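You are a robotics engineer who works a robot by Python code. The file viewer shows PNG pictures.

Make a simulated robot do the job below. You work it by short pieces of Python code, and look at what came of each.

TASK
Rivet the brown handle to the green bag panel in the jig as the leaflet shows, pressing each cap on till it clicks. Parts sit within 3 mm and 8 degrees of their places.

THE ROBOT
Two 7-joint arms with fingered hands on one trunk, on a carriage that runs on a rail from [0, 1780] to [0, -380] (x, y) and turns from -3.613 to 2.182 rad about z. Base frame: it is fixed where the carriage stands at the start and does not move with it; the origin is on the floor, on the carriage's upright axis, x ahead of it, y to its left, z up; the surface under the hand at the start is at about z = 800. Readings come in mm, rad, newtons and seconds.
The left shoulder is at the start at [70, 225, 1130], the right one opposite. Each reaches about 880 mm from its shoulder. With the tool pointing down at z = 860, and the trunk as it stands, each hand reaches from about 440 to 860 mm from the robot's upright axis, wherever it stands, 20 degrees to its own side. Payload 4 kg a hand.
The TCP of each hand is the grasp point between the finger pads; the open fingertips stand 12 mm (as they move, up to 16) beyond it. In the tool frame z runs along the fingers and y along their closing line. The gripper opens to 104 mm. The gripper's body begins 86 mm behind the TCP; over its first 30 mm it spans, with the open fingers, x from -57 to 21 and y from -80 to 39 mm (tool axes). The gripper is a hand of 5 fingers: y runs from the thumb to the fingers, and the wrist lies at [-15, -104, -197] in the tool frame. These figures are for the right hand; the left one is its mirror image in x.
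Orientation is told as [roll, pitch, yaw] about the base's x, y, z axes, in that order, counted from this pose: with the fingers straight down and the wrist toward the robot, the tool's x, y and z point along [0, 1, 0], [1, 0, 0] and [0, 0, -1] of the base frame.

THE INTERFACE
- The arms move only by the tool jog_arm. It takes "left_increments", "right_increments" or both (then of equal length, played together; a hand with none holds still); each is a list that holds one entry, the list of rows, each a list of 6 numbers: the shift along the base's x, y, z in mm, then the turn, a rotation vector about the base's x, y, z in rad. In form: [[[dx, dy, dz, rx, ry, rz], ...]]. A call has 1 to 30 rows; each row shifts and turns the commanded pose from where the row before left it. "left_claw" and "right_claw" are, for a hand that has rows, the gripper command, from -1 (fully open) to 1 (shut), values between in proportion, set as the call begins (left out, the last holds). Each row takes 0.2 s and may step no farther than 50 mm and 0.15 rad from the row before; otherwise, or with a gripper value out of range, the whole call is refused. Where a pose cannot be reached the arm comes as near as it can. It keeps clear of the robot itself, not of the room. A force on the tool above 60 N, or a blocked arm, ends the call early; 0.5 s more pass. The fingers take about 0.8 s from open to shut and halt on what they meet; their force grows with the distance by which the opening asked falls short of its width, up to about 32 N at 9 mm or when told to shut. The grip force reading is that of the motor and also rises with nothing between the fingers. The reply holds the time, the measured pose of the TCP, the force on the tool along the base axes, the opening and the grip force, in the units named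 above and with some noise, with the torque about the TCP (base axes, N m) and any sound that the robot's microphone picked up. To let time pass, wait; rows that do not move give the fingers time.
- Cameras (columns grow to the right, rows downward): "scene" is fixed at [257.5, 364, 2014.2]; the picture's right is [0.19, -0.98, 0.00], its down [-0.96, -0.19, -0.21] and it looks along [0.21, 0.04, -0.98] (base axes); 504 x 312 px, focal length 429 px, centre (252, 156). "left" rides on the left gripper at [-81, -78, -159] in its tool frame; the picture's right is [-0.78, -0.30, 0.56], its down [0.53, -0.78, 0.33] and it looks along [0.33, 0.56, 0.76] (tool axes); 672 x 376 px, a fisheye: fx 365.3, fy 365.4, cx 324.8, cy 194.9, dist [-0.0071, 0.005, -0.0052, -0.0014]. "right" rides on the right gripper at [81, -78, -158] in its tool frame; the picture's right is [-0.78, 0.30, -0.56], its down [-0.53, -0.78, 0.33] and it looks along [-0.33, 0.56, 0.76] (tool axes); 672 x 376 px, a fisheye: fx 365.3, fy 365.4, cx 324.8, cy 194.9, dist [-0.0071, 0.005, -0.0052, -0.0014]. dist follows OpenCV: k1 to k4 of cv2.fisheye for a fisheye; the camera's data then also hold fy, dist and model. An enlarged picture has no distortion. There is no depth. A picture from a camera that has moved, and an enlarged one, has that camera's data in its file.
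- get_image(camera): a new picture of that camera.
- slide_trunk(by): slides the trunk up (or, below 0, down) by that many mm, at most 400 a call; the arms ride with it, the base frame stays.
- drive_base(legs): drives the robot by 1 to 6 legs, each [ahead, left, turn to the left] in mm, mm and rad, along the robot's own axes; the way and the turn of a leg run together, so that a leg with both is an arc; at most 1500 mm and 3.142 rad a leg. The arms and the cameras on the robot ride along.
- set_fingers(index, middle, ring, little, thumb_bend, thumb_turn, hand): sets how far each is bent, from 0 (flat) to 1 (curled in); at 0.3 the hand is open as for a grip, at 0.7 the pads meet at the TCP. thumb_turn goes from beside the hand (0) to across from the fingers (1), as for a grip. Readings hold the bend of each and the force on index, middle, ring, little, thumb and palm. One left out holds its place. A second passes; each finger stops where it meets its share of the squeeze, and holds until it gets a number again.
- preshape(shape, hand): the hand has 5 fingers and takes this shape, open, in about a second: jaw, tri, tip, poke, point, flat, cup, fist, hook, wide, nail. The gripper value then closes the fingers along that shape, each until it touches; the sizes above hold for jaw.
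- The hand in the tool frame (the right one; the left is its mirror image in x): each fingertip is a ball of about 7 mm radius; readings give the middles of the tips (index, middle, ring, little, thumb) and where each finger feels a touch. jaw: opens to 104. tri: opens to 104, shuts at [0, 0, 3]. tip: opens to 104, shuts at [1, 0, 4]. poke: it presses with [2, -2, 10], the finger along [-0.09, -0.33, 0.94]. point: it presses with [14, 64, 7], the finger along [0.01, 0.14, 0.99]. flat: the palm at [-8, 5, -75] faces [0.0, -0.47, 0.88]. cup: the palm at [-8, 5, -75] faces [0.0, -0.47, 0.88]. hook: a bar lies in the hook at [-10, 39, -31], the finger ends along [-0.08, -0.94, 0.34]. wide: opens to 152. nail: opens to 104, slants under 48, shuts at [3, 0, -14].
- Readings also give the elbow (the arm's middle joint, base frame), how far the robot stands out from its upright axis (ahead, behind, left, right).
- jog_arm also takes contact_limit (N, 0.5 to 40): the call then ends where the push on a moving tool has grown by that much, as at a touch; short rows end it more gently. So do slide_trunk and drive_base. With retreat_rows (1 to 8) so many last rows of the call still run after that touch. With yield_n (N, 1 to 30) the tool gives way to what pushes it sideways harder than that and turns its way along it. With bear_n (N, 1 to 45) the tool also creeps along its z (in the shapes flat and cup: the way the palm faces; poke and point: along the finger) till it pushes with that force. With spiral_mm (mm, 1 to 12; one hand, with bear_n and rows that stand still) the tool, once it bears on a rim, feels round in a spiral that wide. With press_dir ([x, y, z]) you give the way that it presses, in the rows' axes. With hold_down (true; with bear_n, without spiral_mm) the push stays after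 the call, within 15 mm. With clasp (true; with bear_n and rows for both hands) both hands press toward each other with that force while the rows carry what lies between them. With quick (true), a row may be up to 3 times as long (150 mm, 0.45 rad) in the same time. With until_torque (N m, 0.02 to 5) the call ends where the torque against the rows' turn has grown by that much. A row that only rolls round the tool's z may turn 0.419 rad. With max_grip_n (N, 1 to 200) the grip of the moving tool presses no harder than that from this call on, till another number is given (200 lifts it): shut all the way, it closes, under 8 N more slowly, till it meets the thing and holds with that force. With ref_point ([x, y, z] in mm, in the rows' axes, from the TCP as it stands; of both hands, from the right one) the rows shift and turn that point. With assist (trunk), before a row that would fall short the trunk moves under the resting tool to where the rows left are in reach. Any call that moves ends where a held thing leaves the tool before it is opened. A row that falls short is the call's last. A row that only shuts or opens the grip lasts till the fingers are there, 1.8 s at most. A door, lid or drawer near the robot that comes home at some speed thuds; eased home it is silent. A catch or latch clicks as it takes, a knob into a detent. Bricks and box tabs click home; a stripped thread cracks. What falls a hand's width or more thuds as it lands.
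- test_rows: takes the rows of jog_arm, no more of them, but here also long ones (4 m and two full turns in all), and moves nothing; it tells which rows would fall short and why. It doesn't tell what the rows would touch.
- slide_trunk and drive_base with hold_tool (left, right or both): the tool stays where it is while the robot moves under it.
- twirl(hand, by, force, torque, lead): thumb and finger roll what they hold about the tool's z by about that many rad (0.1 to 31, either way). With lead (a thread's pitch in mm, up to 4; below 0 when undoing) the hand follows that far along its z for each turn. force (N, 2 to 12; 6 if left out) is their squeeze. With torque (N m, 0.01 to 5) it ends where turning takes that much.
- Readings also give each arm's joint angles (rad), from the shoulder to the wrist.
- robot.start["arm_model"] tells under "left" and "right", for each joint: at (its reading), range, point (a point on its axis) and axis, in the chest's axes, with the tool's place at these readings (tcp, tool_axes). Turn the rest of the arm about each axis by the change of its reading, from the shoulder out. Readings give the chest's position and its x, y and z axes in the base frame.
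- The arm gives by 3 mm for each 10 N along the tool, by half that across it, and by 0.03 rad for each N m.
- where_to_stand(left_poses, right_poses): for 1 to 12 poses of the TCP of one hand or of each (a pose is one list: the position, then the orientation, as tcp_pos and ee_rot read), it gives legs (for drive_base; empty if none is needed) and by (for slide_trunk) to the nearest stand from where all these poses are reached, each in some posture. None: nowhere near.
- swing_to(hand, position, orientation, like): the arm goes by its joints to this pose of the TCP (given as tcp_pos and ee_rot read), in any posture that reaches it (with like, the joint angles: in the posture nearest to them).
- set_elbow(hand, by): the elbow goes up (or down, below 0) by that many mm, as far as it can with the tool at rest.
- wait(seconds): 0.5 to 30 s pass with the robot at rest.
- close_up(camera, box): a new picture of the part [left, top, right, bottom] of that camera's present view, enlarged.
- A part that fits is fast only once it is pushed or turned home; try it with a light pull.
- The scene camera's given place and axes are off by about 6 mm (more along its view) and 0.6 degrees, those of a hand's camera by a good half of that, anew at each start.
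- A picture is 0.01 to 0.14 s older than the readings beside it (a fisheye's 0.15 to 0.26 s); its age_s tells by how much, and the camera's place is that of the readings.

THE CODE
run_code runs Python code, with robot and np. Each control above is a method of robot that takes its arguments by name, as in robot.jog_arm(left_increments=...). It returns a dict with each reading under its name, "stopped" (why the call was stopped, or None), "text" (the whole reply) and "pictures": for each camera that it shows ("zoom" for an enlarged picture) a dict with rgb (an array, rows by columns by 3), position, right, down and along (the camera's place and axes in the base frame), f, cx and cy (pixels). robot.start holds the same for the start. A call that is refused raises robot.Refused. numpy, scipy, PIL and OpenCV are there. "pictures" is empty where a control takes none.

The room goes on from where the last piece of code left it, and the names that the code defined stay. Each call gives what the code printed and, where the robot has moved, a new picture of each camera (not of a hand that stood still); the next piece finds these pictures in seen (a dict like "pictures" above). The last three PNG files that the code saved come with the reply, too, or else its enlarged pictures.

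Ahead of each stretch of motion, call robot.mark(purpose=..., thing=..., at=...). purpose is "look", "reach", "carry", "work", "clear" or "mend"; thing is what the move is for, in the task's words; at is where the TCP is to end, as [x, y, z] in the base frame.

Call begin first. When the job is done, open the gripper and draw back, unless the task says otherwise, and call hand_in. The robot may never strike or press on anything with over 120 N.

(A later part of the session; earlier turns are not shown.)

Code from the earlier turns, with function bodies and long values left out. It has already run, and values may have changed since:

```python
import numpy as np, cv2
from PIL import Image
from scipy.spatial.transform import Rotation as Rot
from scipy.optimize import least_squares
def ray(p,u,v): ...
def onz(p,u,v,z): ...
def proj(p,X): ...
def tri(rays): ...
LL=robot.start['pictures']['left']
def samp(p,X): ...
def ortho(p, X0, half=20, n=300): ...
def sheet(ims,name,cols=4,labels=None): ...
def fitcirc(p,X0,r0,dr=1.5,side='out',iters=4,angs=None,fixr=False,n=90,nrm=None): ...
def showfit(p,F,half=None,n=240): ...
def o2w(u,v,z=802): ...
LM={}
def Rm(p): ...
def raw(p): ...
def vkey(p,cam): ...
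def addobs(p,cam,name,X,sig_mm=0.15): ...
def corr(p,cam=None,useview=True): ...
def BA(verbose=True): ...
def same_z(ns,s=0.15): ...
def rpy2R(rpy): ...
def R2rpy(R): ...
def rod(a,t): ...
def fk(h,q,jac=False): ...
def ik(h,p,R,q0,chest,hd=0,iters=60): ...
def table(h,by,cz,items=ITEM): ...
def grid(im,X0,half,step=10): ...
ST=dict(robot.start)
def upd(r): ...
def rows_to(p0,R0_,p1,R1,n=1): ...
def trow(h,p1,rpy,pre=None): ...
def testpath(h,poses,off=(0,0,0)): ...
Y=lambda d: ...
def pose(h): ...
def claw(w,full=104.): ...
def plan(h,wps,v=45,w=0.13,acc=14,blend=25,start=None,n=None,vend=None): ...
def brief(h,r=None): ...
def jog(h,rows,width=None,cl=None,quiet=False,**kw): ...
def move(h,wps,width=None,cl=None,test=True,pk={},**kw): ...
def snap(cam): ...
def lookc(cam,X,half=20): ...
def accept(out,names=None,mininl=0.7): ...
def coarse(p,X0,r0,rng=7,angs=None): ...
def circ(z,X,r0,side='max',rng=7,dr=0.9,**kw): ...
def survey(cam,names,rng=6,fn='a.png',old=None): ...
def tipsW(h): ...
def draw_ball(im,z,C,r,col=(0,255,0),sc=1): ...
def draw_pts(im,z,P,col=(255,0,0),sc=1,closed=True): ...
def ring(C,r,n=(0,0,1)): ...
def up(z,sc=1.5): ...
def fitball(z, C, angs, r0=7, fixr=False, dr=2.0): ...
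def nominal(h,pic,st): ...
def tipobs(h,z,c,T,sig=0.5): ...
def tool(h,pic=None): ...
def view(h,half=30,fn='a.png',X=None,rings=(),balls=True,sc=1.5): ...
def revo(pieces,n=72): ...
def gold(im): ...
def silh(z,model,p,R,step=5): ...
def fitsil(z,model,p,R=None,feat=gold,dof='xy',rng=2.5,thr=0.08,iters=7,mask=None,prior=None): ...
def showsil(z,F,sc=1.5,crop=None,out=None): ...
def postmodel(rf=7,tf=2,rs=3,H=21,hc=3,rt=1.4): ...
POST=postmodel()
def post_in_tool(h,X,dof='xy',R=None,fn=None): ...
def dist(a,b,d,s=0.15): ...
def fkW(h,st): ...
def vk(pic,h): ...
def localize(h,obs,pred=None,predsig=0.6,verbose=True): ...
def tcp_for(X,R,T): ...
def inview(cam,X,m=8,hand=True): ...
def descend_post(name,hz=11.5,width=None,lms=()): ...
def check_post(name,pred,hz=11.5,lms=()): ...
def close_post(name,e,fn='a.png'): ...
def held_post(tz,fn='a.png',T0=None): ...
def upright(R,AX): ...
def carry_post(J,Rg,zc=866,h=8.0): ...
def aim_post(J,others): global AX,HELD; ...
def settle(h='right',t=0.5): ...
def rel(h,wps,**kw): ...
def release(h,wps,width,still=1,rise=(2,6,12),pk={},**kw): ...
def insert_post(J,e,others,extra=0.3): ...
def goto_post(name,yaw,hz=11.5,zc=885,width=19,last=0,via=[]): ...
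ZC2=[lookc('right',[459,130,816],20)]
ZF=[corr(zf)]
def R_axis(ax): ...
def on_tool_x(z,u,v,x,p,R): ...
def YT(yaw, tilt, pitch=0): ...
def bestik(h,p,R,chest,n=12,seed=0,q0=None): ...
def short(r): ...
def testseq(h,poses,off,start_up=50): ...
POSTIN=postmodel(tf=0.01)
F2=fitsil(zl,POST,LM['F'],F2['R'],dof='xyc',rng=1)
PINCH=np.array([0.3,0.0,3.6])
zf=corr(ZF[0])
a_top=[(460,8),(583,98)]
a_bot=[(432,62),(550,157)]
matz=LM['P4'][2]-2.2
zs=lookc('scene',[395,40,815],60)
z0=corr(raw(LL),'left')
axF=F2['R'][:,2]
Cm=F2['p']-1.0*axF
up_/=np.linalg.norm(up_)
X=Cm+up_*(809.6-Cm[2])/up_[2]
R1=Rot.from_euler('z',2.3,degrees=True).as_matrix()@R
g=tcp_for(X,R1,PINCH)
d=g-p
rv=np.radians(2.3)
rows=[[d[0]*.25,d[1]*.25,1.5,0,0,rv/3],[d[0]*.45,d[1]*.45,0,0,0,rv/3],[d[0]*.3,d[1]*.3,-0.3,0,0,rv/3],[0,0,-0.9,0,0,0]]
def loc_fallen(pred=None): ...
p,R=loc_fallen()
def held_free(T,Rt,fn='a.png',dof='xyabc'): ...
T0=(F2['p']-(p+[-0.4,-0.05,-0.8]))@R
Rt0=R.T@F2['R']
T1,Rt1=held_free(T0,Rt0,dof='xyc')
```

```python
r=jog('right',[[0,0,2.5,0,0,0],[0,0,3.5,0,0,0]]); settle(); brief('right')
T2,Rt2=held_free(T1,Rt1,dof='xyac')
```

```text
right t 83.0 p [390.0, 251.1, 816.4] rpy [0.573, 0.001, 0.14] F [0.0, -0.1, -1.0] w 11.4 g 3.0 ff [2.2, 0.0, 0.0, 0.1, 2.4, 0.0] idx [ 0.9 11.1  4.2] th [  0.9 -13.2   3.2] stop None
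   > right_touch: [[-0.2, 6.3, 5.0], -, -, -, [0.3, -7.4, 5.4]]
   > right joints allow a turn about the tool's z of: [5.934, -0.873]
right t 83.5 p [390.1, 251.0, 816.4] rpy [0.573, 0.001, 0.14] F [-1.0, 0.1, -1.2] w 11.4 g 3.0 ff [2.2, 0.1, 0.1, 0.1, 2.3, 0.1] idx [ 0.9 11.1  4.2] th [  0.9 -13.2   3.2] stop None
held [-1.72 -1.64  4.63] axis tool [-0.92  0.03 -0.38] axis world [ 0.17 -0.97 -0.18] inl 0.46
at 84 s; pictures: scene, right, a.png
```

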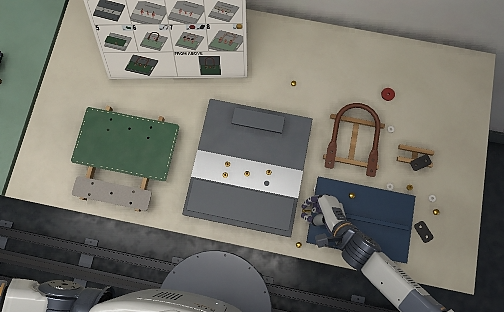

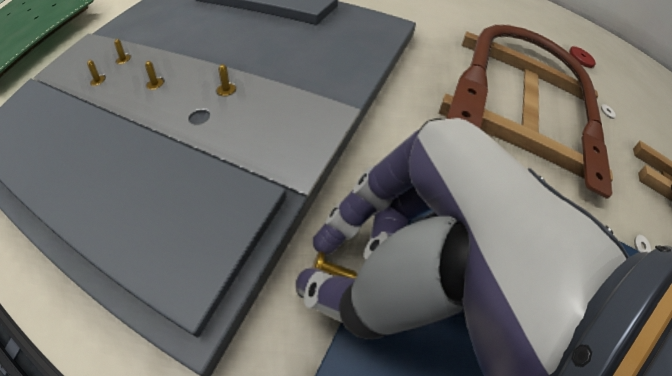

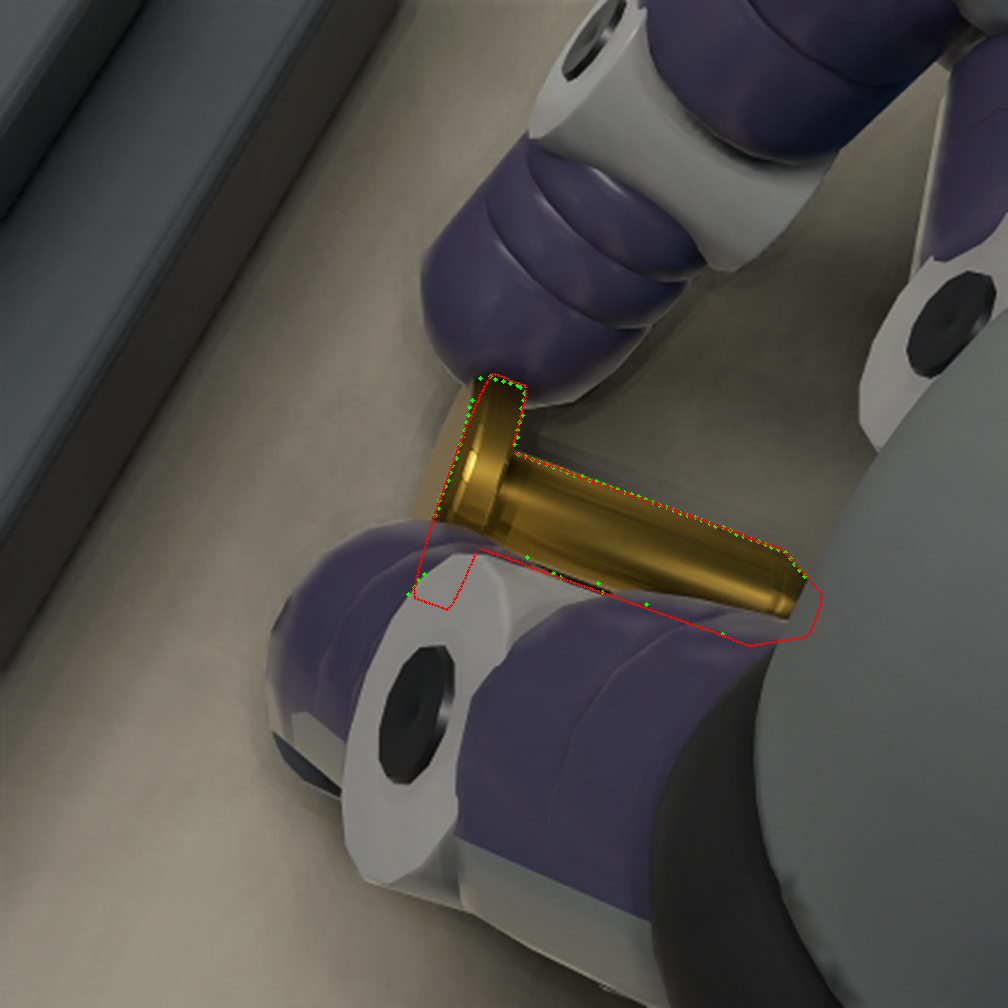

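```python
p,R=tool('right'); p=p.copy()
for yr in(60,40,20):
  for yw in (0,):
    Rg=YT(yw,-56); ax=Rg@Rt2[:,2]
    g=tcp_for([399.5,yr,816+8.5],Rg,T2)
    wps=[(p+[0,0,24],YT(8,25)),([399,(yr+245)/2,842],YT(0,-20)),(g+[0,0,10],Rg),(g,Rg)]
    rows=plan('right',wps,start=(p,R),v=35,w=0.125,acc=9)
    print(yr,len(rows),ax,g,short(robot.test_rows(right_increments=[rows])))
```

```text
60 17 [ 0.03 -0.2   0.98] [401.14  64.8  825.66] right hand would fall short: row 14, 16 (row 14: joint 3, 5 at its end (1 is at the shoulder); short by 10.0 mm and 0.052 rad; another posture of the arm reaches the last pose; with assist the robot l
40 17 [ 0.03 -0.2   0.98] [401.14  44.8  825.66] right hand would fall short: row 13, 14, 16 (row 13: joint 3, 5 at its end (1 is at the shoulder); short by 19.0 mm and 0.122 rad; another posture of the arm reaches the last pose; with assist the rob
20 17 [ 0.03 -0.2   0.98] [401.14  24.8  825.66] right hand would fall short: row 12, 13, 14, 15 (row 12: joint 3, 5 at its end (1 is at the shoulder); short by 11.0 mm and 0.052 rad; another posture of the arm reaches the last pose; with assist the
at 84 s; pictures: scene
```

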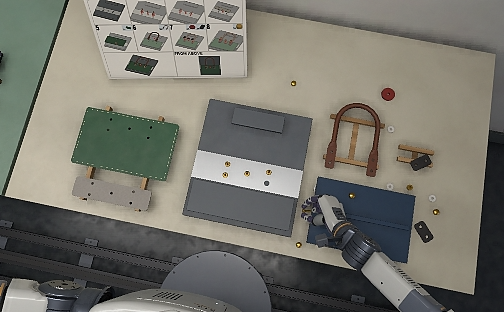

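```python
for yr in(200,150,100,50,0):
  for yw in (12,0,-12,-22):
    Rg=YT(yw,-56); g=tcp_for([399.5,yr,816+8.5],Rg,T2)
    wps=[(p+[0,0,24],YT(8,25)),([399,(yr+245)/2,842],YT((yw+8)/2,-20)),(g+[0,0,10],Rg),(g,Rg),(g-[0,0,6],Rg)]
    rows=plan('right',wps,start=(p,R),v=35,w=0.125,acc=9)
    print(yr,yw,len(rows),(g+Rg@[79,-77,-152]).round(0),short(robot.test_rows(right_increments=[rows]))[:125].replace('right hand would fall short',''))
```

```text
200 12 17 [289. 355. 845.] every row is in reach
200 0 17 [324. 375. 845.] every row is in reach
200 -12 17 [362. 387. 845.] every row is in reach
200 -22 18 [395. 390. 845.] every row is in reach
150 12 17 [289. 305. 845.] : row 14, 17 (row 14: joint 3, 5 at its end (1 is at the shoulder); short by 6.0 mm and 0.052 rad;
150 0 17 [324. 325. 845.] every row is in reach
150 -12 17 [362. 337. 845.] every row is in reach
150 -22 18 [395. 340. 845.] every row is in reach
100 12 17 [289. 255. 845.] : row 11, 12, 13, 14, 16 (row 11: joint 5 at its end (1 is at the shoulder); short by 13.0 mm and 
100 0 17 [324. 275. 845.] every row is in reach
100 -12 17 [362. 287. 845.] every row is in reach
100 -22 18 [395. 290. 845.] every row is in reach
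50 12 17 [289. 205. 845.] : row 10, 11, 12, 13, 14, 15, 16 (row 10: joint 5 at its end (1 is at the shoulder); short by 5.0 
50 0 17 [324. 225. 845.] : row 12, 14, 17 (row 12: joint 3, 5 at its end (1 is at the shoulder); short by 10.0 mm and 0.052
50 -12 17 [362. 237. 845.] every row is in reach
50 -22 18 [395. 240. 845.] every row is in reach
0 12 17 [289. 155. 845.] : row 10, 11, 12, 13, 14, 15, 16, 17 (row 10: joint 5 at its end (1 is at the shoulder); short by 
0 0 17 [324. 175. 845.] : row 11, 12, 13, 14, 15, 17 (row 11: joint 5 at its end (1 is at the shoulder); short by 16.0 mm 
0 -12 17 [362. 187. 845.] every row is in reach
0 -22 18 [395. 190. 845.] every row is in reach
at 84 s; pictures: scene
```

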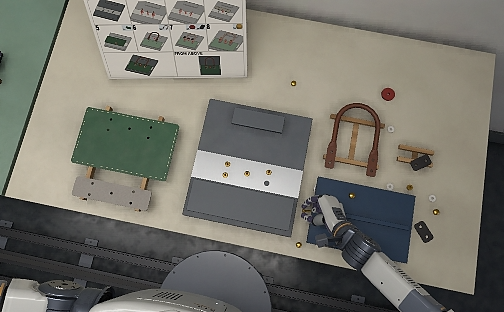

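```python
Rg=YT(-9,-56); g=tcp_for([399.5,58,816+9],Rg,T2)
robot.mark(purpose='mend',thing='fallen rivet post',at=[float(x) for x in g-[0,0,6]])
wps=[(p+[0,0,24],YT(8,25)),([399,150,842],YT(-1,-20)),(g+[0,0,10],Rg),(g,Rg)]
rows=plan('right',wps,start=(p,R),v=35,w=0.125,acc=9)
t=short(robot.test_rows(right_increments=[rows+[[0,0,-6.,0,0,0]]])); print(t)
if t.startswith('every'):
    r=jog('right',rows); settle(); brief('right')
    T3,Rt3=held_free(T2,Rt2,dof='xyab')
    z=view('right',half=45,fn='b.png',balls=False)
    print(tool('right')[0])
```

```text
every row is in reach
right t 87.3 p [404.2, 62.9, 828.8] rpy [-0.974, 0.001, -0.155] F [-0.1, 0.6, -0.1] w 11.4 g 3.2 ff [1.8, 0.0, 0.1, 0.0, 1.9, 0.0] idx [ 0.9 11.1  4.2] th [  0.9 -13.2   3.2] stop None
   > right_touch: [[0.1, 5.6, 4.1], -, -, -, [-0.1, -6.6, 5.3]]
   > right joints allow a turn about the tool's z of: [0.349, -1.047]
right t 87.8 p [404.0, 62.9, 828.8] rpy [-0.975, 0.004, -0.152] F [0.1, -0.3, -0.3] w 11.4 g 3.8 ff [1.7, 0.0, 0.1, 0.0, 1.8, 0.0] idx [ 0.9 11.1  4.2] th [  0.9 -13.2   3.2] stop None
held [-8.05  3.22 13.9 ] axis tool [-0.98  0.1  -0.14] axis world [ 0.04 -0.45  0.89] inl 0.47
[402.7   66.17 827.8 ]
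at 88 s; pictures: scene, right, a.png, b.png
```

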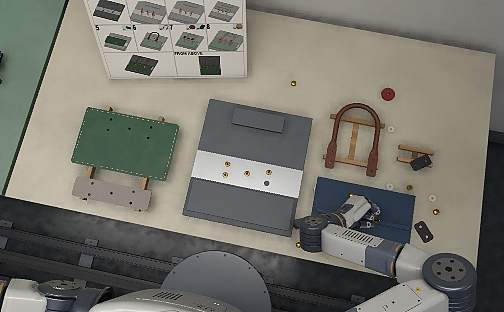

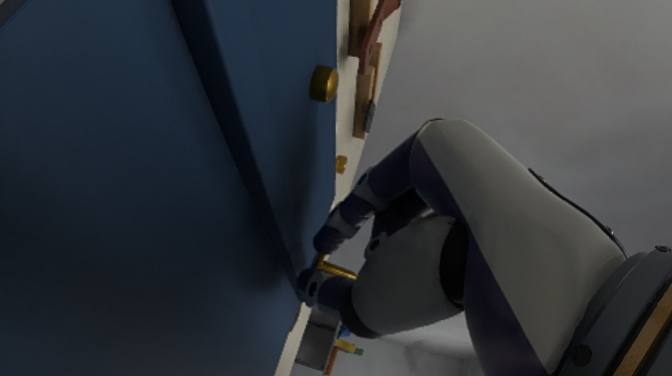

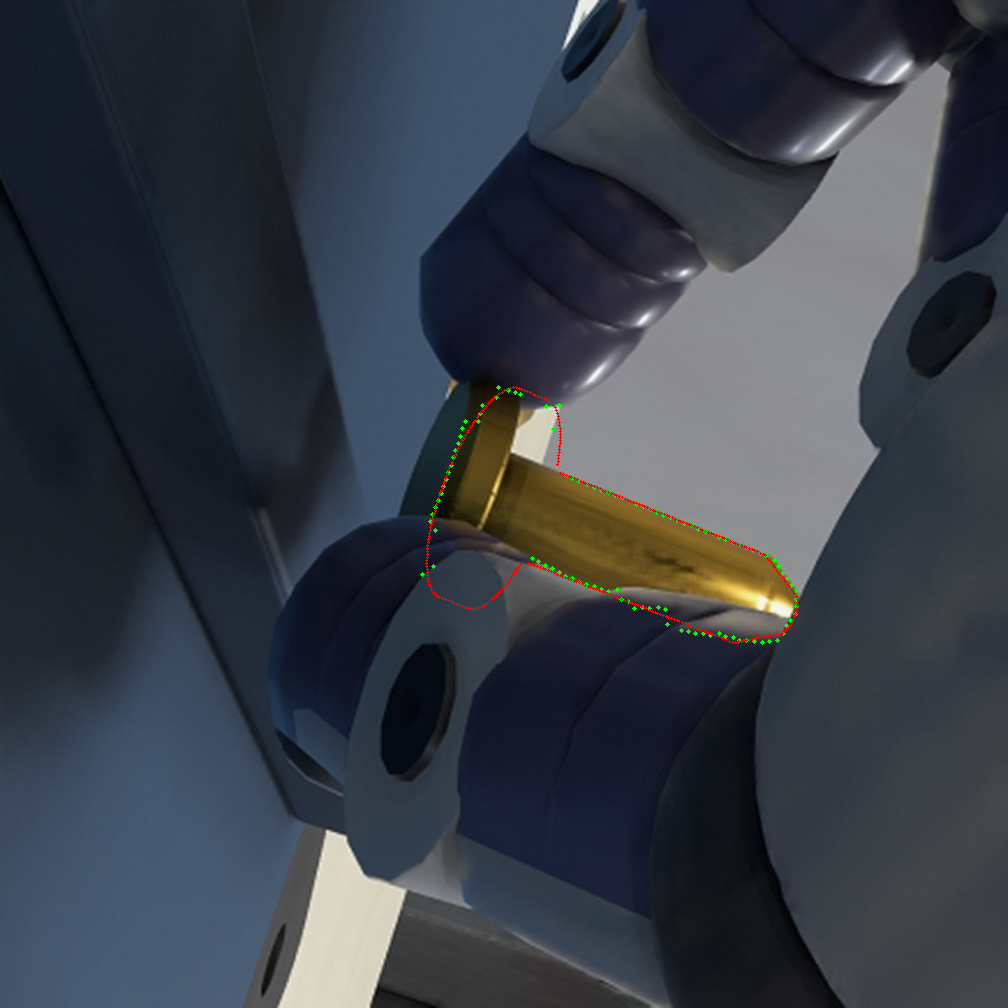

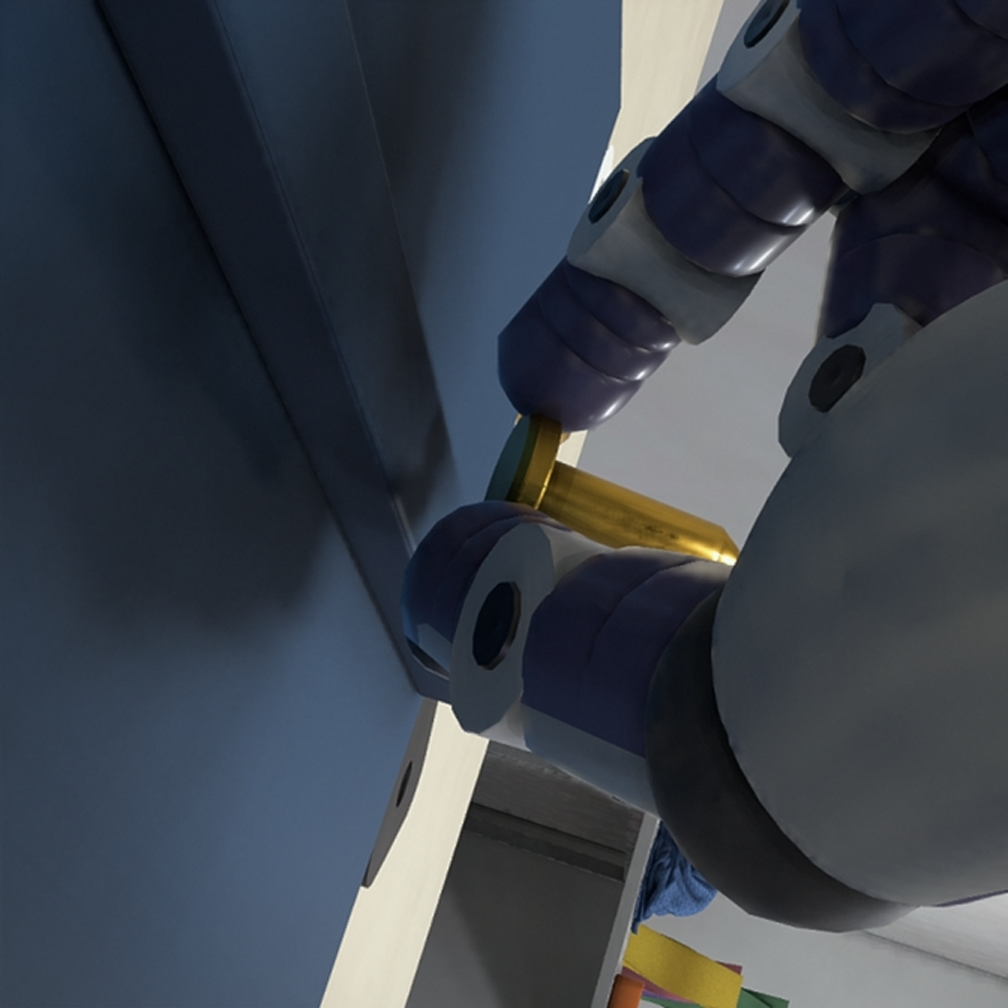

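```python
lines=[((393.6,809.0),[(96,0),(330,510)]),((393.9,815.8),[(212,0),(395,495)]),((405.1,815.8),[(345,0),(455,480)])]
def f(q):
    out=[]
    for (x,zz),pts in lines:
        for u,v in pts:
            o_,d_=ray(z,u/1.5,v/1.5); o_=o_+[q[0],0,q[1]]; d_=Rot.from_rotvec([q[2],0,q[3]]).apply(d_)
            n=np.cross(d_,[0,1,0.]); n/=np.linalg.norm(n); out.append((np.array([x,0,zz])-o_)@n/0.25)
    return np.r_[out,q[0]/1.2,q[1]/1.2,q[2]/0.002,q[3]/0.002]
s=least_squares(f,np.zeros(4),x_scale=[1,1,.002,.002]); print(s.x,s.fun, np.sqrt(np.diag(np.linalg.inv(s.jac.T@s.jac))))
p,R=tool('right'); print('cam-based',p,'reading',ST['right_tcp_pos'],'flange',p+R@T2+[s.x[0],0,s.x[1]],'camera',z['position'])
pf,Rf=fkW('right',ST); print('fk',pf+ST['chest position'])
```

```text
[ 1.04 -0.11 -0.    0.  ] [ 0.21  0.99  0.41 -1.39 -0.96  0.85  0.87 -0.1  -0.34  0.42] [0.67 0.56 0.   0.  ]
cam-based [402.7   66.17 827.8 ] reading [404.0, 62.9, 828.8] flange [401.39  61.68 826.51] camera [352.73 244.41 848.09]
fk [404.75  64.63 828.83]
at 88 s; pictures: none, as the robot has not moved
```

```python
r=jog('right',[[-1.3,0,-1,0,0,0],[-0.9,0,-1.5,0,0,0],[0,0,-1.5,0,0,0],[0,0,-1.2,0,0,0],[0,0,-1,0,0,0],[0,0,-0.8,0,0,0],[0,0,-0.7,0,0,0]],contact_limit=2); snap('right')
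z=view('right',half=25,fn='b.png',balls=False)
```

```text
right t 89.7 p [400.9, 63.0, 820.6] rpy [-0.974, 0.004, -0.154] F [-0.2, 0.0, 1.6] w 11.4 g 3.5 ff [2.1, 0.0, 0.0, 0.0, 1.8, 0.1] idx [ 0.9 11.1  4.2] th [  0.5 -12.9   2.3] stop None
   > right_touch: [[-0.3, 6.4, 4.4], -, -, -, [-0.5, -7.2, 5.2]]
   > right joints allow a turn about the tool's z of: [0.349, -1.047]
at 90 s; pictures: scene, right, b.png
```

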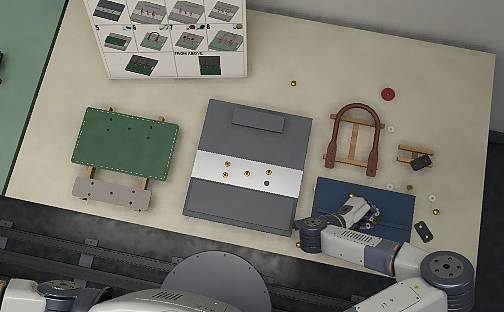

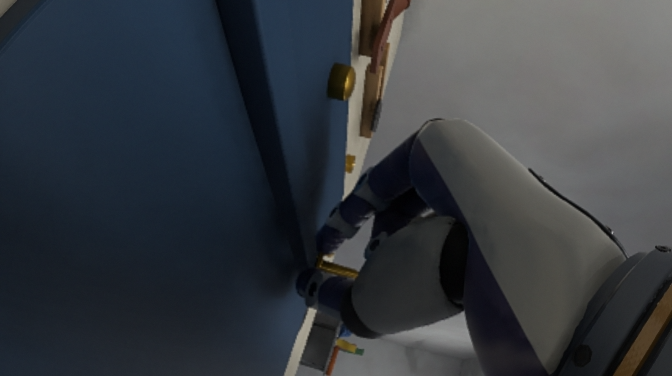

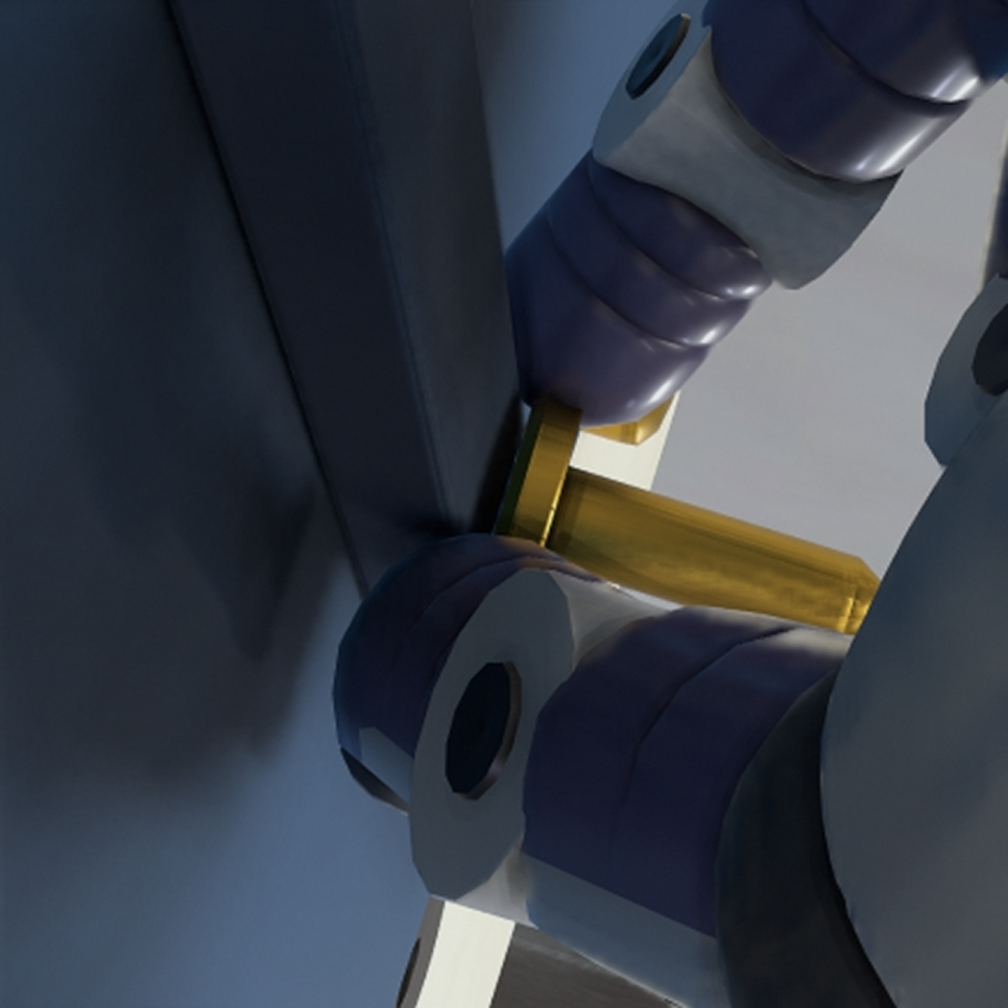

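```python
r=jog('right',[[0,0,-0.4,0,0,0],[0]*6,[0]*6],width=22); settle()
z=view('right',half=25,fn='b.png',balls=False)
snap('scene'); zs=lookc('scene',[399,55,818],20); Image.fromarray(up(zs,2)).save('a.png')
```

```text
right t 91.5 p [402.0, 64.0, 820.9] rpy [-0.974, 0.004, -0.154] F [-0.1, -0.3, 0.1] w 23.3 g 0.0 ff [0.0, 0.1, 0.1, 0.1, 0.0, 0.0] idx [ 0.  17.1  3.5] th [ -0.7 -19.8   2.6] stop None
   > left_mean force: [-0.07, -0.2, -0.09]
   > right_mean force: [-0.06, 0.21, 0.07]
   > right joints allow a turn about the tool's z of: [0.349, -1.047]
at 92 s; pictures: scene, right, b.png, a.png
```

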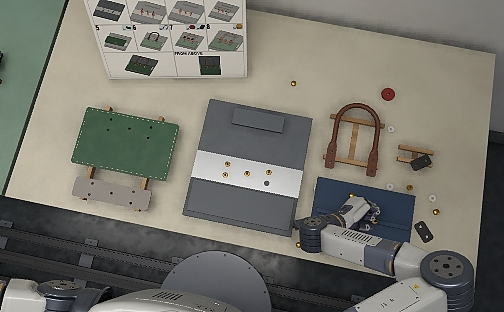

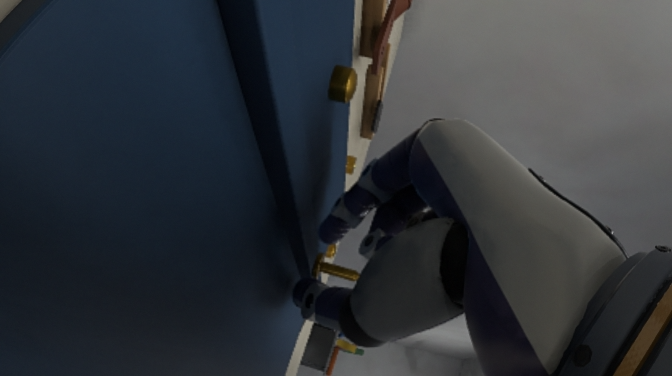

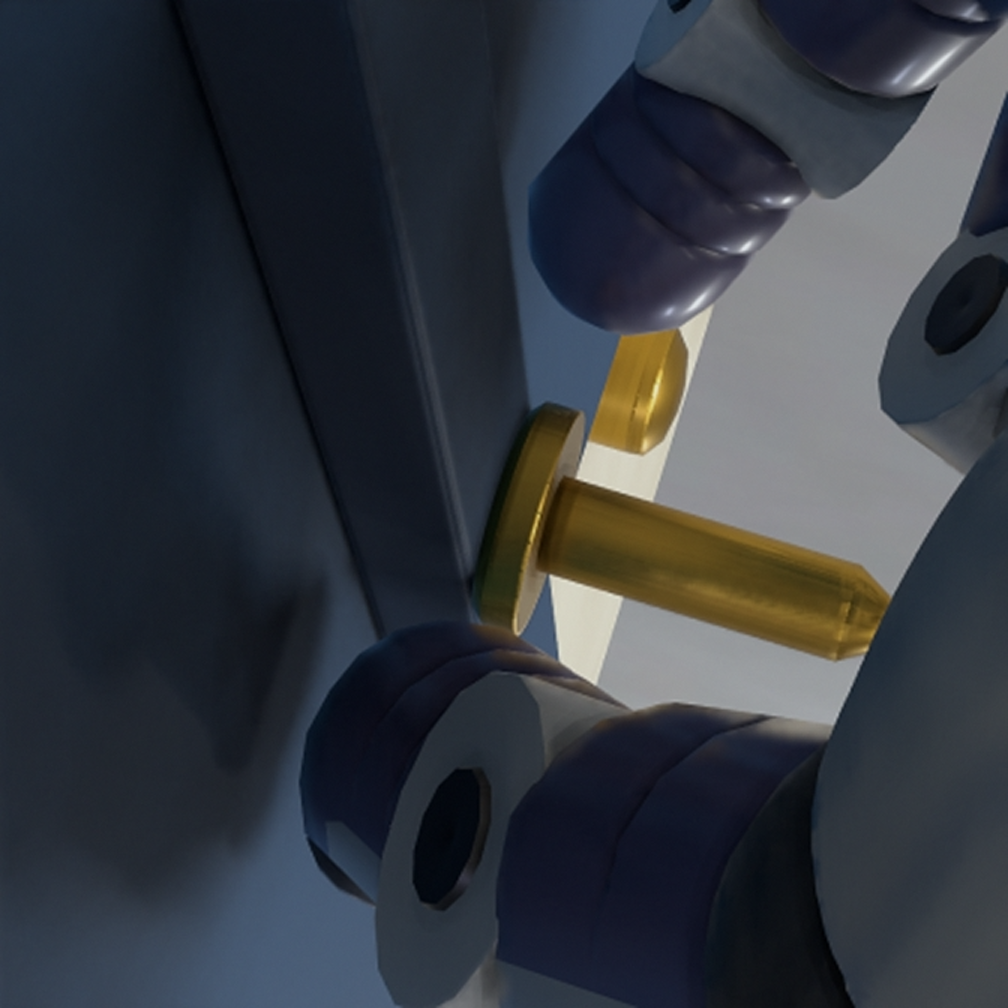

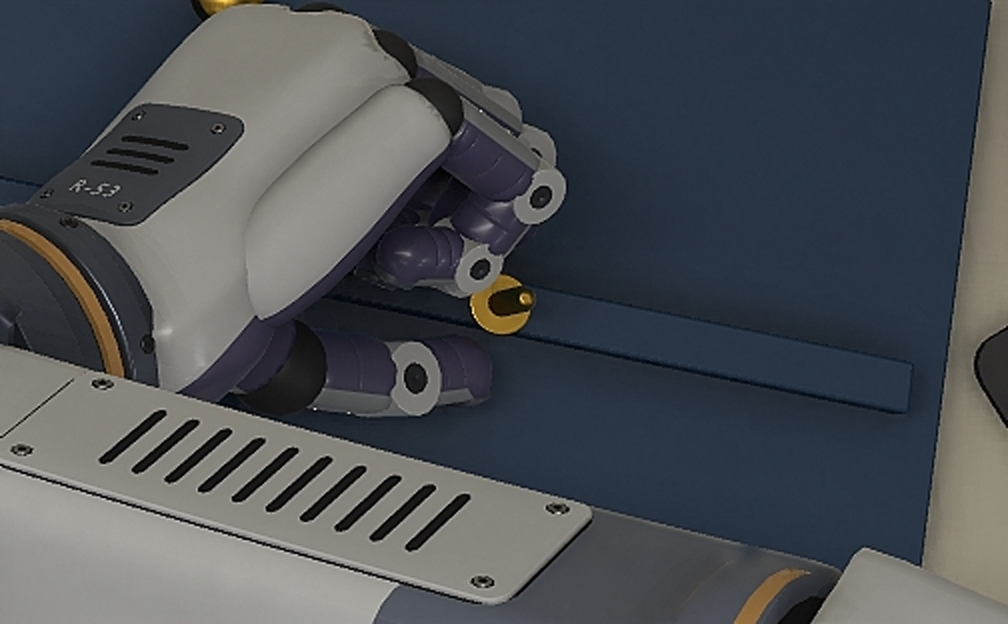

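```python
F=circ(zs,[399,60,818],6.9,rng=5,angs=(60,250)); print(F['c'],F['r'],F['inl'])
Fh=fitsil(z,POST,F['c'],dof='xz'); print('hand cam',Fh['p'],Fh['inl'])
LM['P6']=np.r_[F['c'][:2],818.1]
ZLOW=dict(C2=lookc('right',[459,129,814],20),C5=lookc('right',[515,-30,805],20),pl1=lookc('right',[595,-45,818],40))
sheet([up(ZLOW[k],1) for k in ZLOW],'c.png',3)
p,R=tool('right'); PINCH=np.array([0.4,0.0,3.6])
for yw in(-40,-60,-80):
    Rg=Y(yw); g=tcp_for(LM['P6']+[0,0,11.5],Rg,PINCH)
    Rm_=YT((yw-9)/2,-28); 
    wps=[(p+[0,0,10],R),(tcp_for(LM['P6']+[0,0,13],Rm_,PINCH),Rm_),(g,Rg)]
    rows=plan('right',wps,start=(p,R),v=35,w=0.12,acc=9,blend=8)
    print(yw,len(rows),short(robot.test_rows(right_increments=[rows])))
```

```text
[399.48  56.73 818.  ] 6.959490305152457 0.9222222222222223
hand cam [399.18  56.73 818.41] 0.4807692307692308
-40 14 every row is in reach
-60 15 every row is in reach
-80 17 every row is in reach
at 92 s; pictures: scene
```

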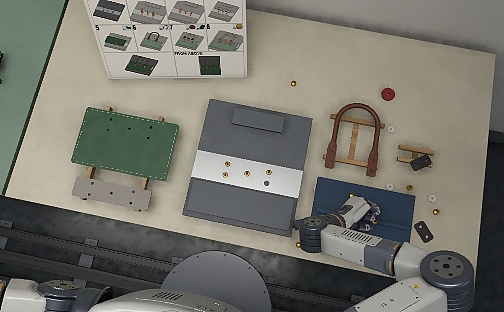

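```python
Rg=Y(-75); g=tcp_for(LM['P6']+[0,0,11.5],Rg,PINCH); Rm_=YT(-40,-27)
robot.mark(purpose='mend',thing='fallen rivet post',at=[float(x) for x in g])
r=rel('right',[(p+[0,-1,10],R),(tcp_for(LM['P6']+[0,0,15],Rm_,PINCH),Rm_),(g+[0,0,3],Rg),(g,Rg)],pk=dict(v=35,w=0.11,acc=8,blend=8))
e=check_post('P6',None,lms=['W2','H4'])
Image.open('c.png').save('c3.png')
```

```text
right t 96.1 p [398.7, 55.6, 833.9] rpy [-0.004, 0.005, -1.311] F [0.8, -0.2, -0.8] w 23.3 g 0.0 ff [0.1, 0.1, 0.0, 0.1, 0.1, 0.0] idx [ 0.  17.1  3.5] th [ -0.7 -19.8   2.6] stop None
   > right joints allow a turn about the tool's z of: [4.363, -1.396]
  cam-tool [398.88  56.07 834.2 ] [   -2.34     4.97 -1309.93]
post [398.83  56.43 818.1 ] in tool [ 0.08 -0.28 16.11] tilt [0. 0.] inl 0.72 med 0.09
W2 [507.8   23.53 802.44] d [ 0.29 -0.23] r 9.98 inl 1.0
H4 [538.85  85.7  817.98] d [ 0.44 -0.04] r 3.95 inl 0.93
loc [399.09  55.71 833.05] [   -3.13     3.99 -1310.58] corr [ 0.35 -0.22 -1.29] sd [0.28 0.25 0.26] res [0.05, 0.18, 0.03] 
pinch error [0.02 0.9  0.15] in tool [ 0.25 -0.87 -0.14]
at 97 s; pictures: scene, right, a.png, b.png
```

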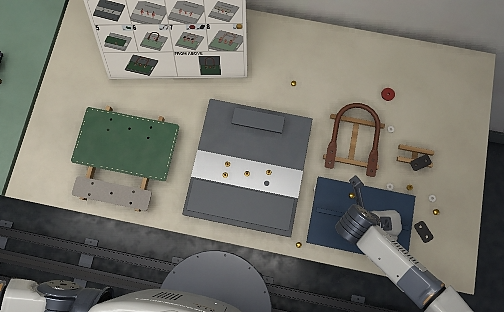

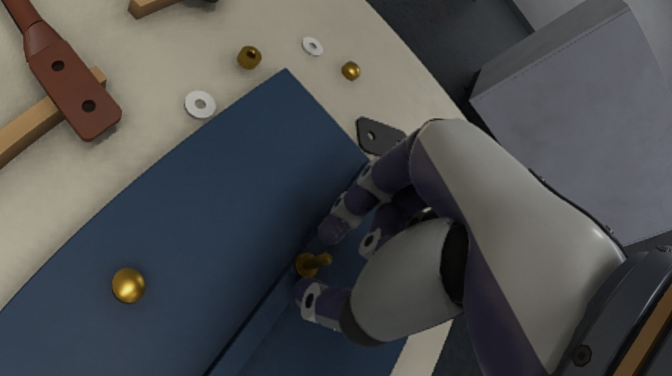

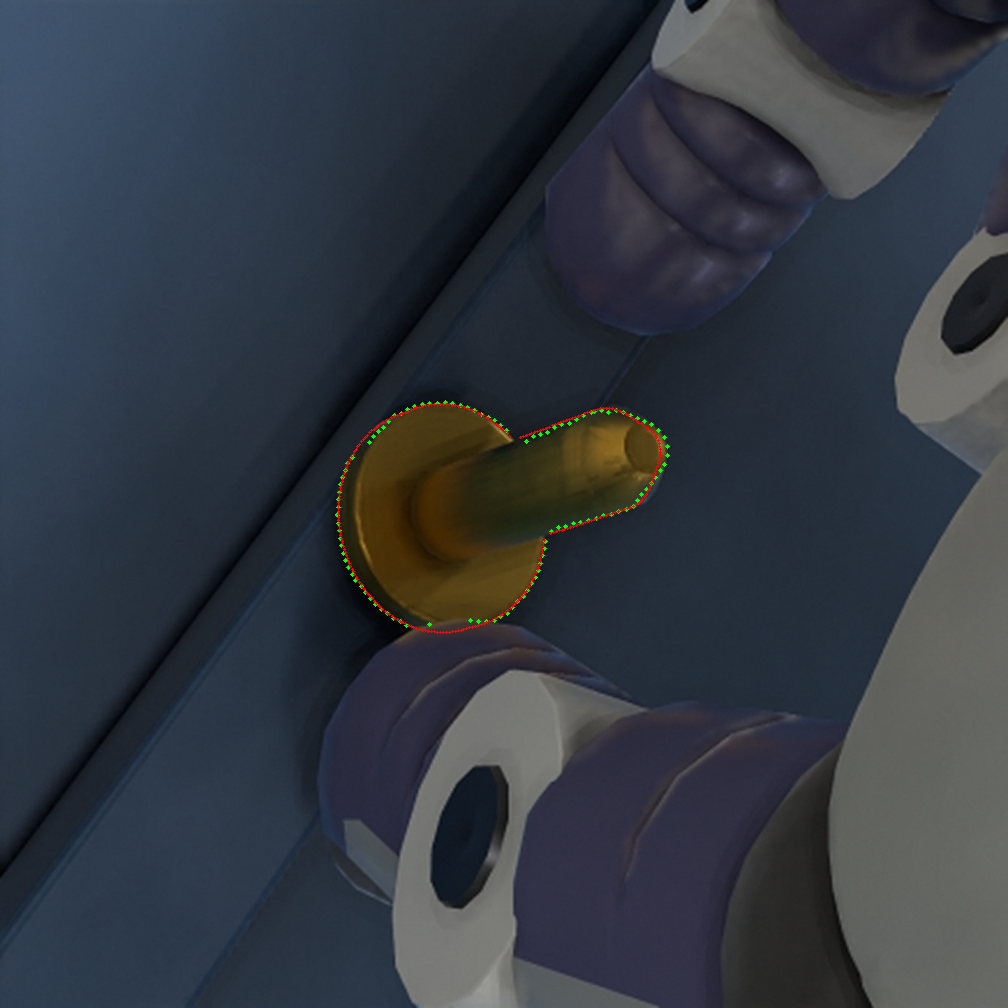

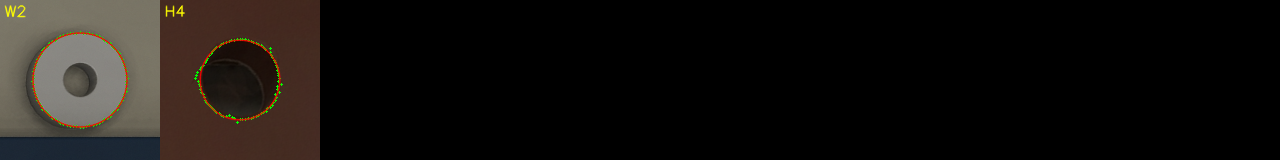

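```python
ZC2.append(lookc('right',[459,129,814],20)); ZC4=[lookc('right',[461,-112,806],20)]; ZC5=[lookc('right',[515,-30,806],20)]
p,R=tool('right')
r=jog('right',[[0.05,0.58,0,0,0,0]]+[[0]*6]*3,cl=1,max_grip_n=4); snap('right')
HELD,AX=held_post(p[2]-LM['P6'][2]-0.3,'a.png')
sheet([up(ZLOW[k],1) for k in ZLOW],'low.png',3)
```

```text
right t 98.5 p [398.3, 55.8, 833.4] rpy [-0.004, 0.005, -1.309] F [0.5, 0.0, 0.3] w 3.7 g 4.1 ff [3.5, 0.0, 0.0, 0.0, 3.5, 0.0] idx [1.2 8.  4.2] th [ 0.2 -8.3  3.2] stop None
   > left_mean force: [-0.01, -0.11, -0.29]
   > right_mean force: [0.1, -0.22, -0.04]
   > right_touch: [[1.6, 3.5, 3.6], -, -, -, [1.7, -3.1, 3.5]]
   > right joints allow a turn about the tool's z of: [4.363, -1.396]
held [ 1.01 -0.25 14.65] tilt [ 0.63 -4.72] axis in tool [ -0.84   4.51 -57.12] inl 0.58
at 99 s; pictures: scene, right, a.png
```

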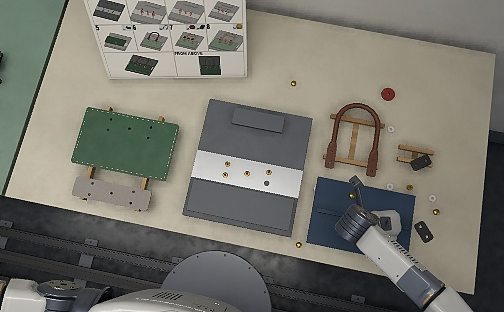

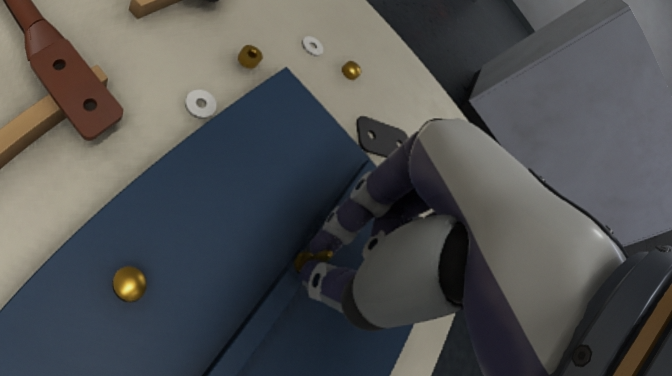

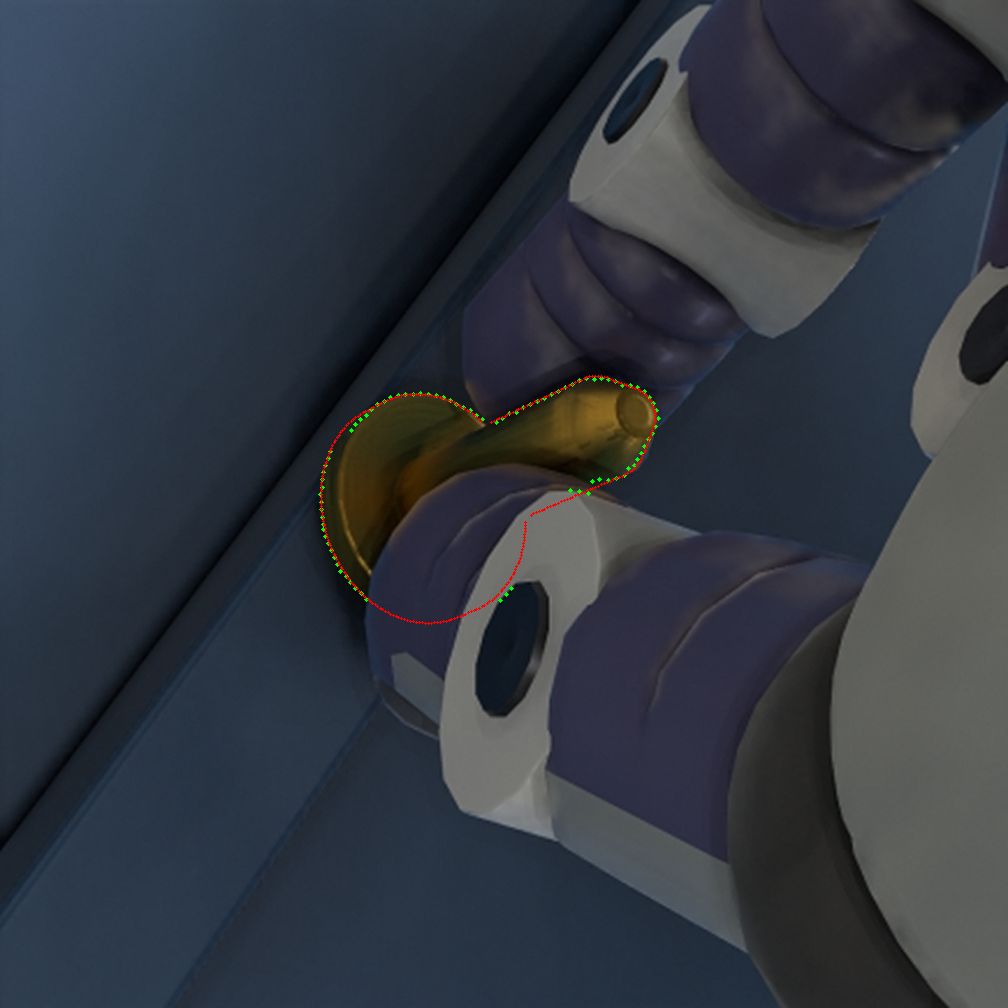

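```python
r=carry_post('J5',upright(Y(-80),AX),zc=858)
def posts_obs(ks):
    out=[]
    for k in ks:
        if not inview('right',LM[k]) or not inview('right',LM[k]+[0,0,20]): continue
        zq=lookc('right',LM[k]+[0,0,8],20); F=fitsil(zq,POSTIN,LM[k],rng=2.5); print(k,F['p']-LM[k],round(F['inl'],2))
        if F['inl']>0.35: out.append((zq,F['p'],LM[k],0.2))
    return out
if ST['stopped'] is None:
    HELD,AX=held_post(HELD[2],'a.png',HELD)
    J='J5'; z1=lookc('right',LM[J],20); c=z1['position']-LM[J]; a0=np.degrees(np.arctan2(c[1],c[0])); an=(a0-75,a0+35)
    X1=coarse(z1,LM[J],7.55,3.5,an); F1=fitcirc(z1,X1,7.55,dr=0.8,side='max',angs=an,fixr=True); print('arc',F1['c']-LM[J],F1['inl'])
    sheet([showfit(z1,F1,n=320)],'b.png',1)
    o=survey('right',['H2','H4','W2'],fn='c.png')
    p,R=localize('right',[(z1,F1['c'],LM[J],0.12)]+posts_obs(['Q4','Q3'])+[(o[k][0],o[k][1]['c'],LM[k],0.25) for k in o if o[k][1]['inl']>0.7])
    e=LM[J]-(p+R@HELD); print('to go',e)
```

```text
right t 101.5 p [443.8, 369.9, 843.0] rpy [-0.014, -0.08, -1.396] F [0.4, 0.0, -0.1] w 3.7 g 4.1 ff [3.4, 0.0, 0.1, 0.0, 3.4, 0.1] idx [1.2 8.  4.2] th [ 0.2 -8.3  3.2] stop None
   > right_touch: [[2.0, 3.0, 3.9], -, -, -, [2.3, -1.7, 3.3]]
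   > right joints allow a turn about the tool's z of: [3.491, -2.443]
  cam-tool [441.42 370.55 842.38] [  -13.35   -78.03 -1392.57]
held [ 1.28 -0.41 14.65] tilt [ 0.5  -0.73] axis in tool [ -0.39   5.27 -57.06] inl 0.62
arc [-2.12  0.81  0.  ] 1.0
H2 [536.23 205.92 818.01] d [-2.12  0.22] r 3.86 inl 0.94
H4 [536.49  85.86 817.98] d [-1.92  0.12] r 3.93 inl 0.87
W2 [505.58  24.06 802.44] d [-1.93  0.31] r 9.96 inl 0.82
Q4 [-2.55  0.56  0.  ] 0.89
Q3 [-2.17  0.68  0.  ] 0.89
loc [443.61 369.83 842.3 ] [  -13.51   -77.75 -1393.12] corr [ 2.28 -0.8  -0.07] sd [0.27 0.16 0.37] res [0.14, 0.35, 0.08, 0.2, 0.12, 0.05] 
to go [-1.45  1.21 -7.34]
at 102 s; pictures: scene, right, a.png, b.png, c.png
```

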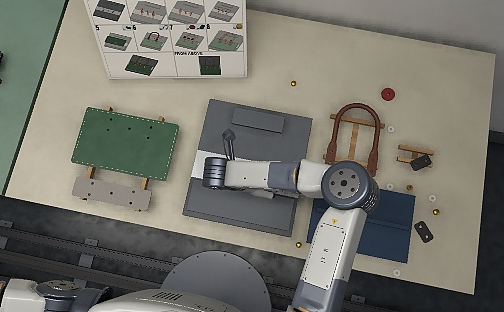

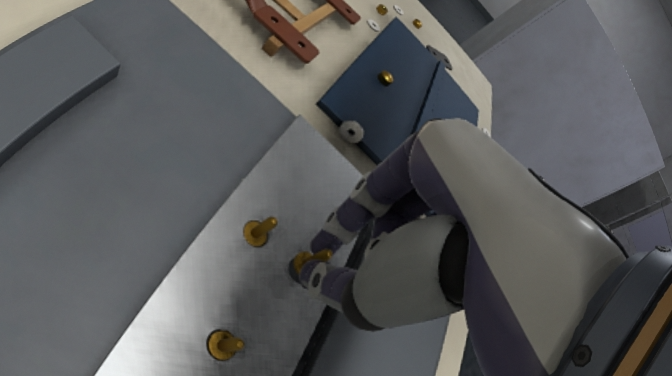

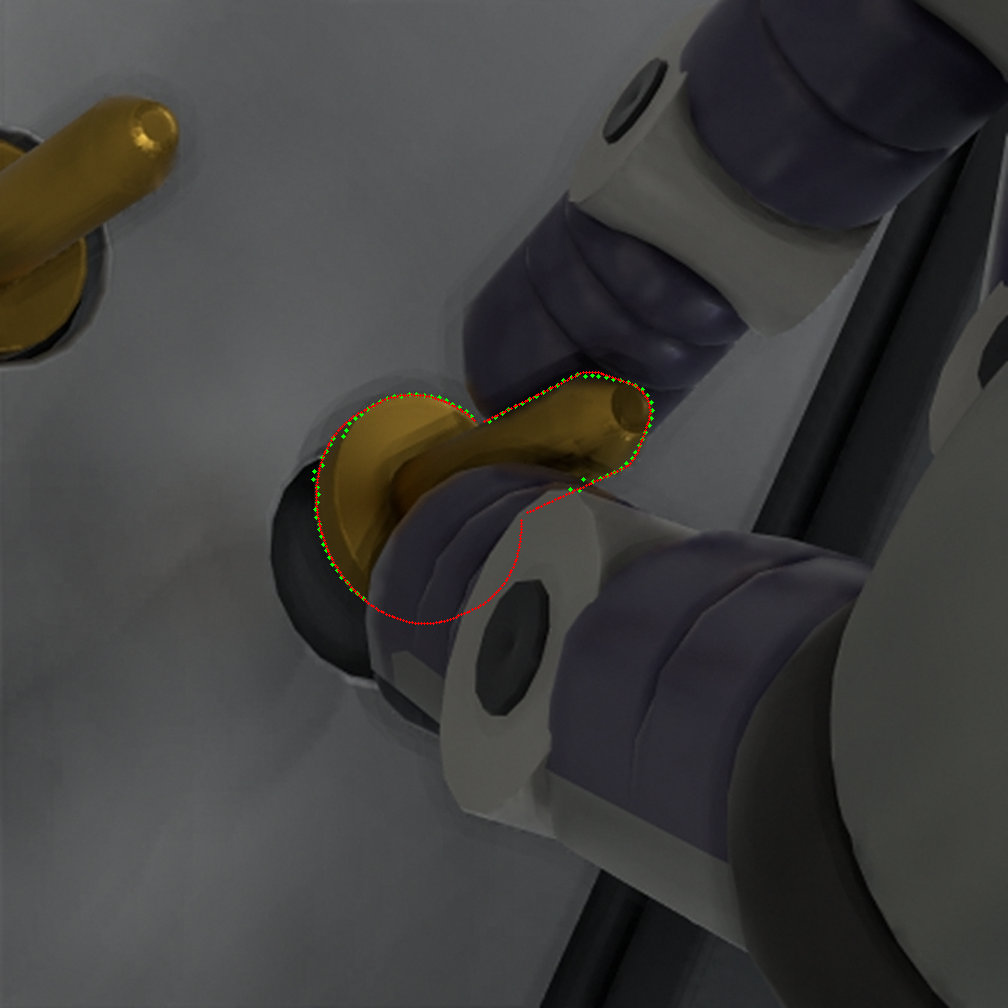

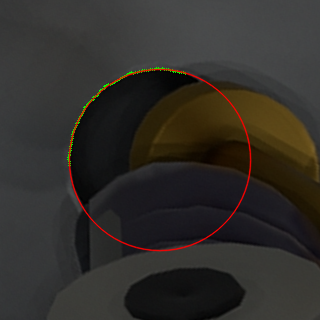

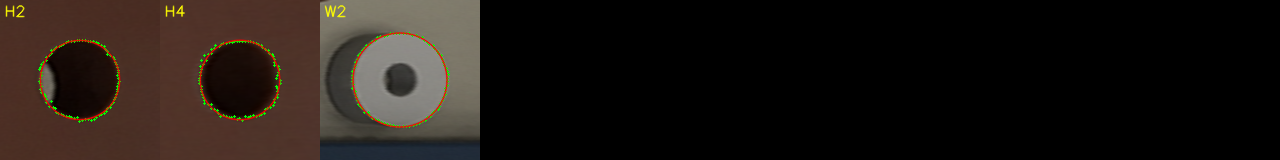

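```python
e2=e+[-0.1,-0.55,0]; dz=e2[2]-0.8
rows=[[e2[0],e2[1],dz*0.2,0,0,0]]+[[0,0,dz*f,0,0,0] for f in(0.2,0.2,0.17,0.13,0.1)]
r=jog('right',rows,contact_limit=2); settle()
z=view('right',half=20,fn='a.png',balls=False)
p,R=localize('right',posts_obs(['Q4','Q3']),p+e2); print('flange - pocket',p+R@HELD-LM['J5'])
```

```text
right t 103.7 p [442.0, 370.4, 833.5] rpy [-0.013, -0.079, -1.395] F [1.2, -0.7, 0.2] w 3.7 g 4.5 ff [3.4, 0.0, 0.0, 0.0, 3.0, 0.1] idx [1.2 8.  4.2] th [ 0.  -8.6  2.7] stop None
   > right_touch: [[2.3, 2.3, 3.4], -, -, -, [1.2, -2.9, 3.7]]
   > right joints allow a turn about the tool's z of: [3.491, -2.443]
Q4 [-0.75 -0.14  0.  ] 0.82
Q3 [-0.44  0.22  0.  ] 0.91
loc [441.36 371.18 834.68] [  -11.85   -79.18 -1392.67] corr [ 0.48 -0.15 -0.58] sd [0.27 0.28 0.4 ] res [0.18, 0.22] vs pred [-0.7   0.69 -0.28]
flange - pocket [-0.77  0.12 -0.28]
at 104 s; pictures: scene, right, a.png
```

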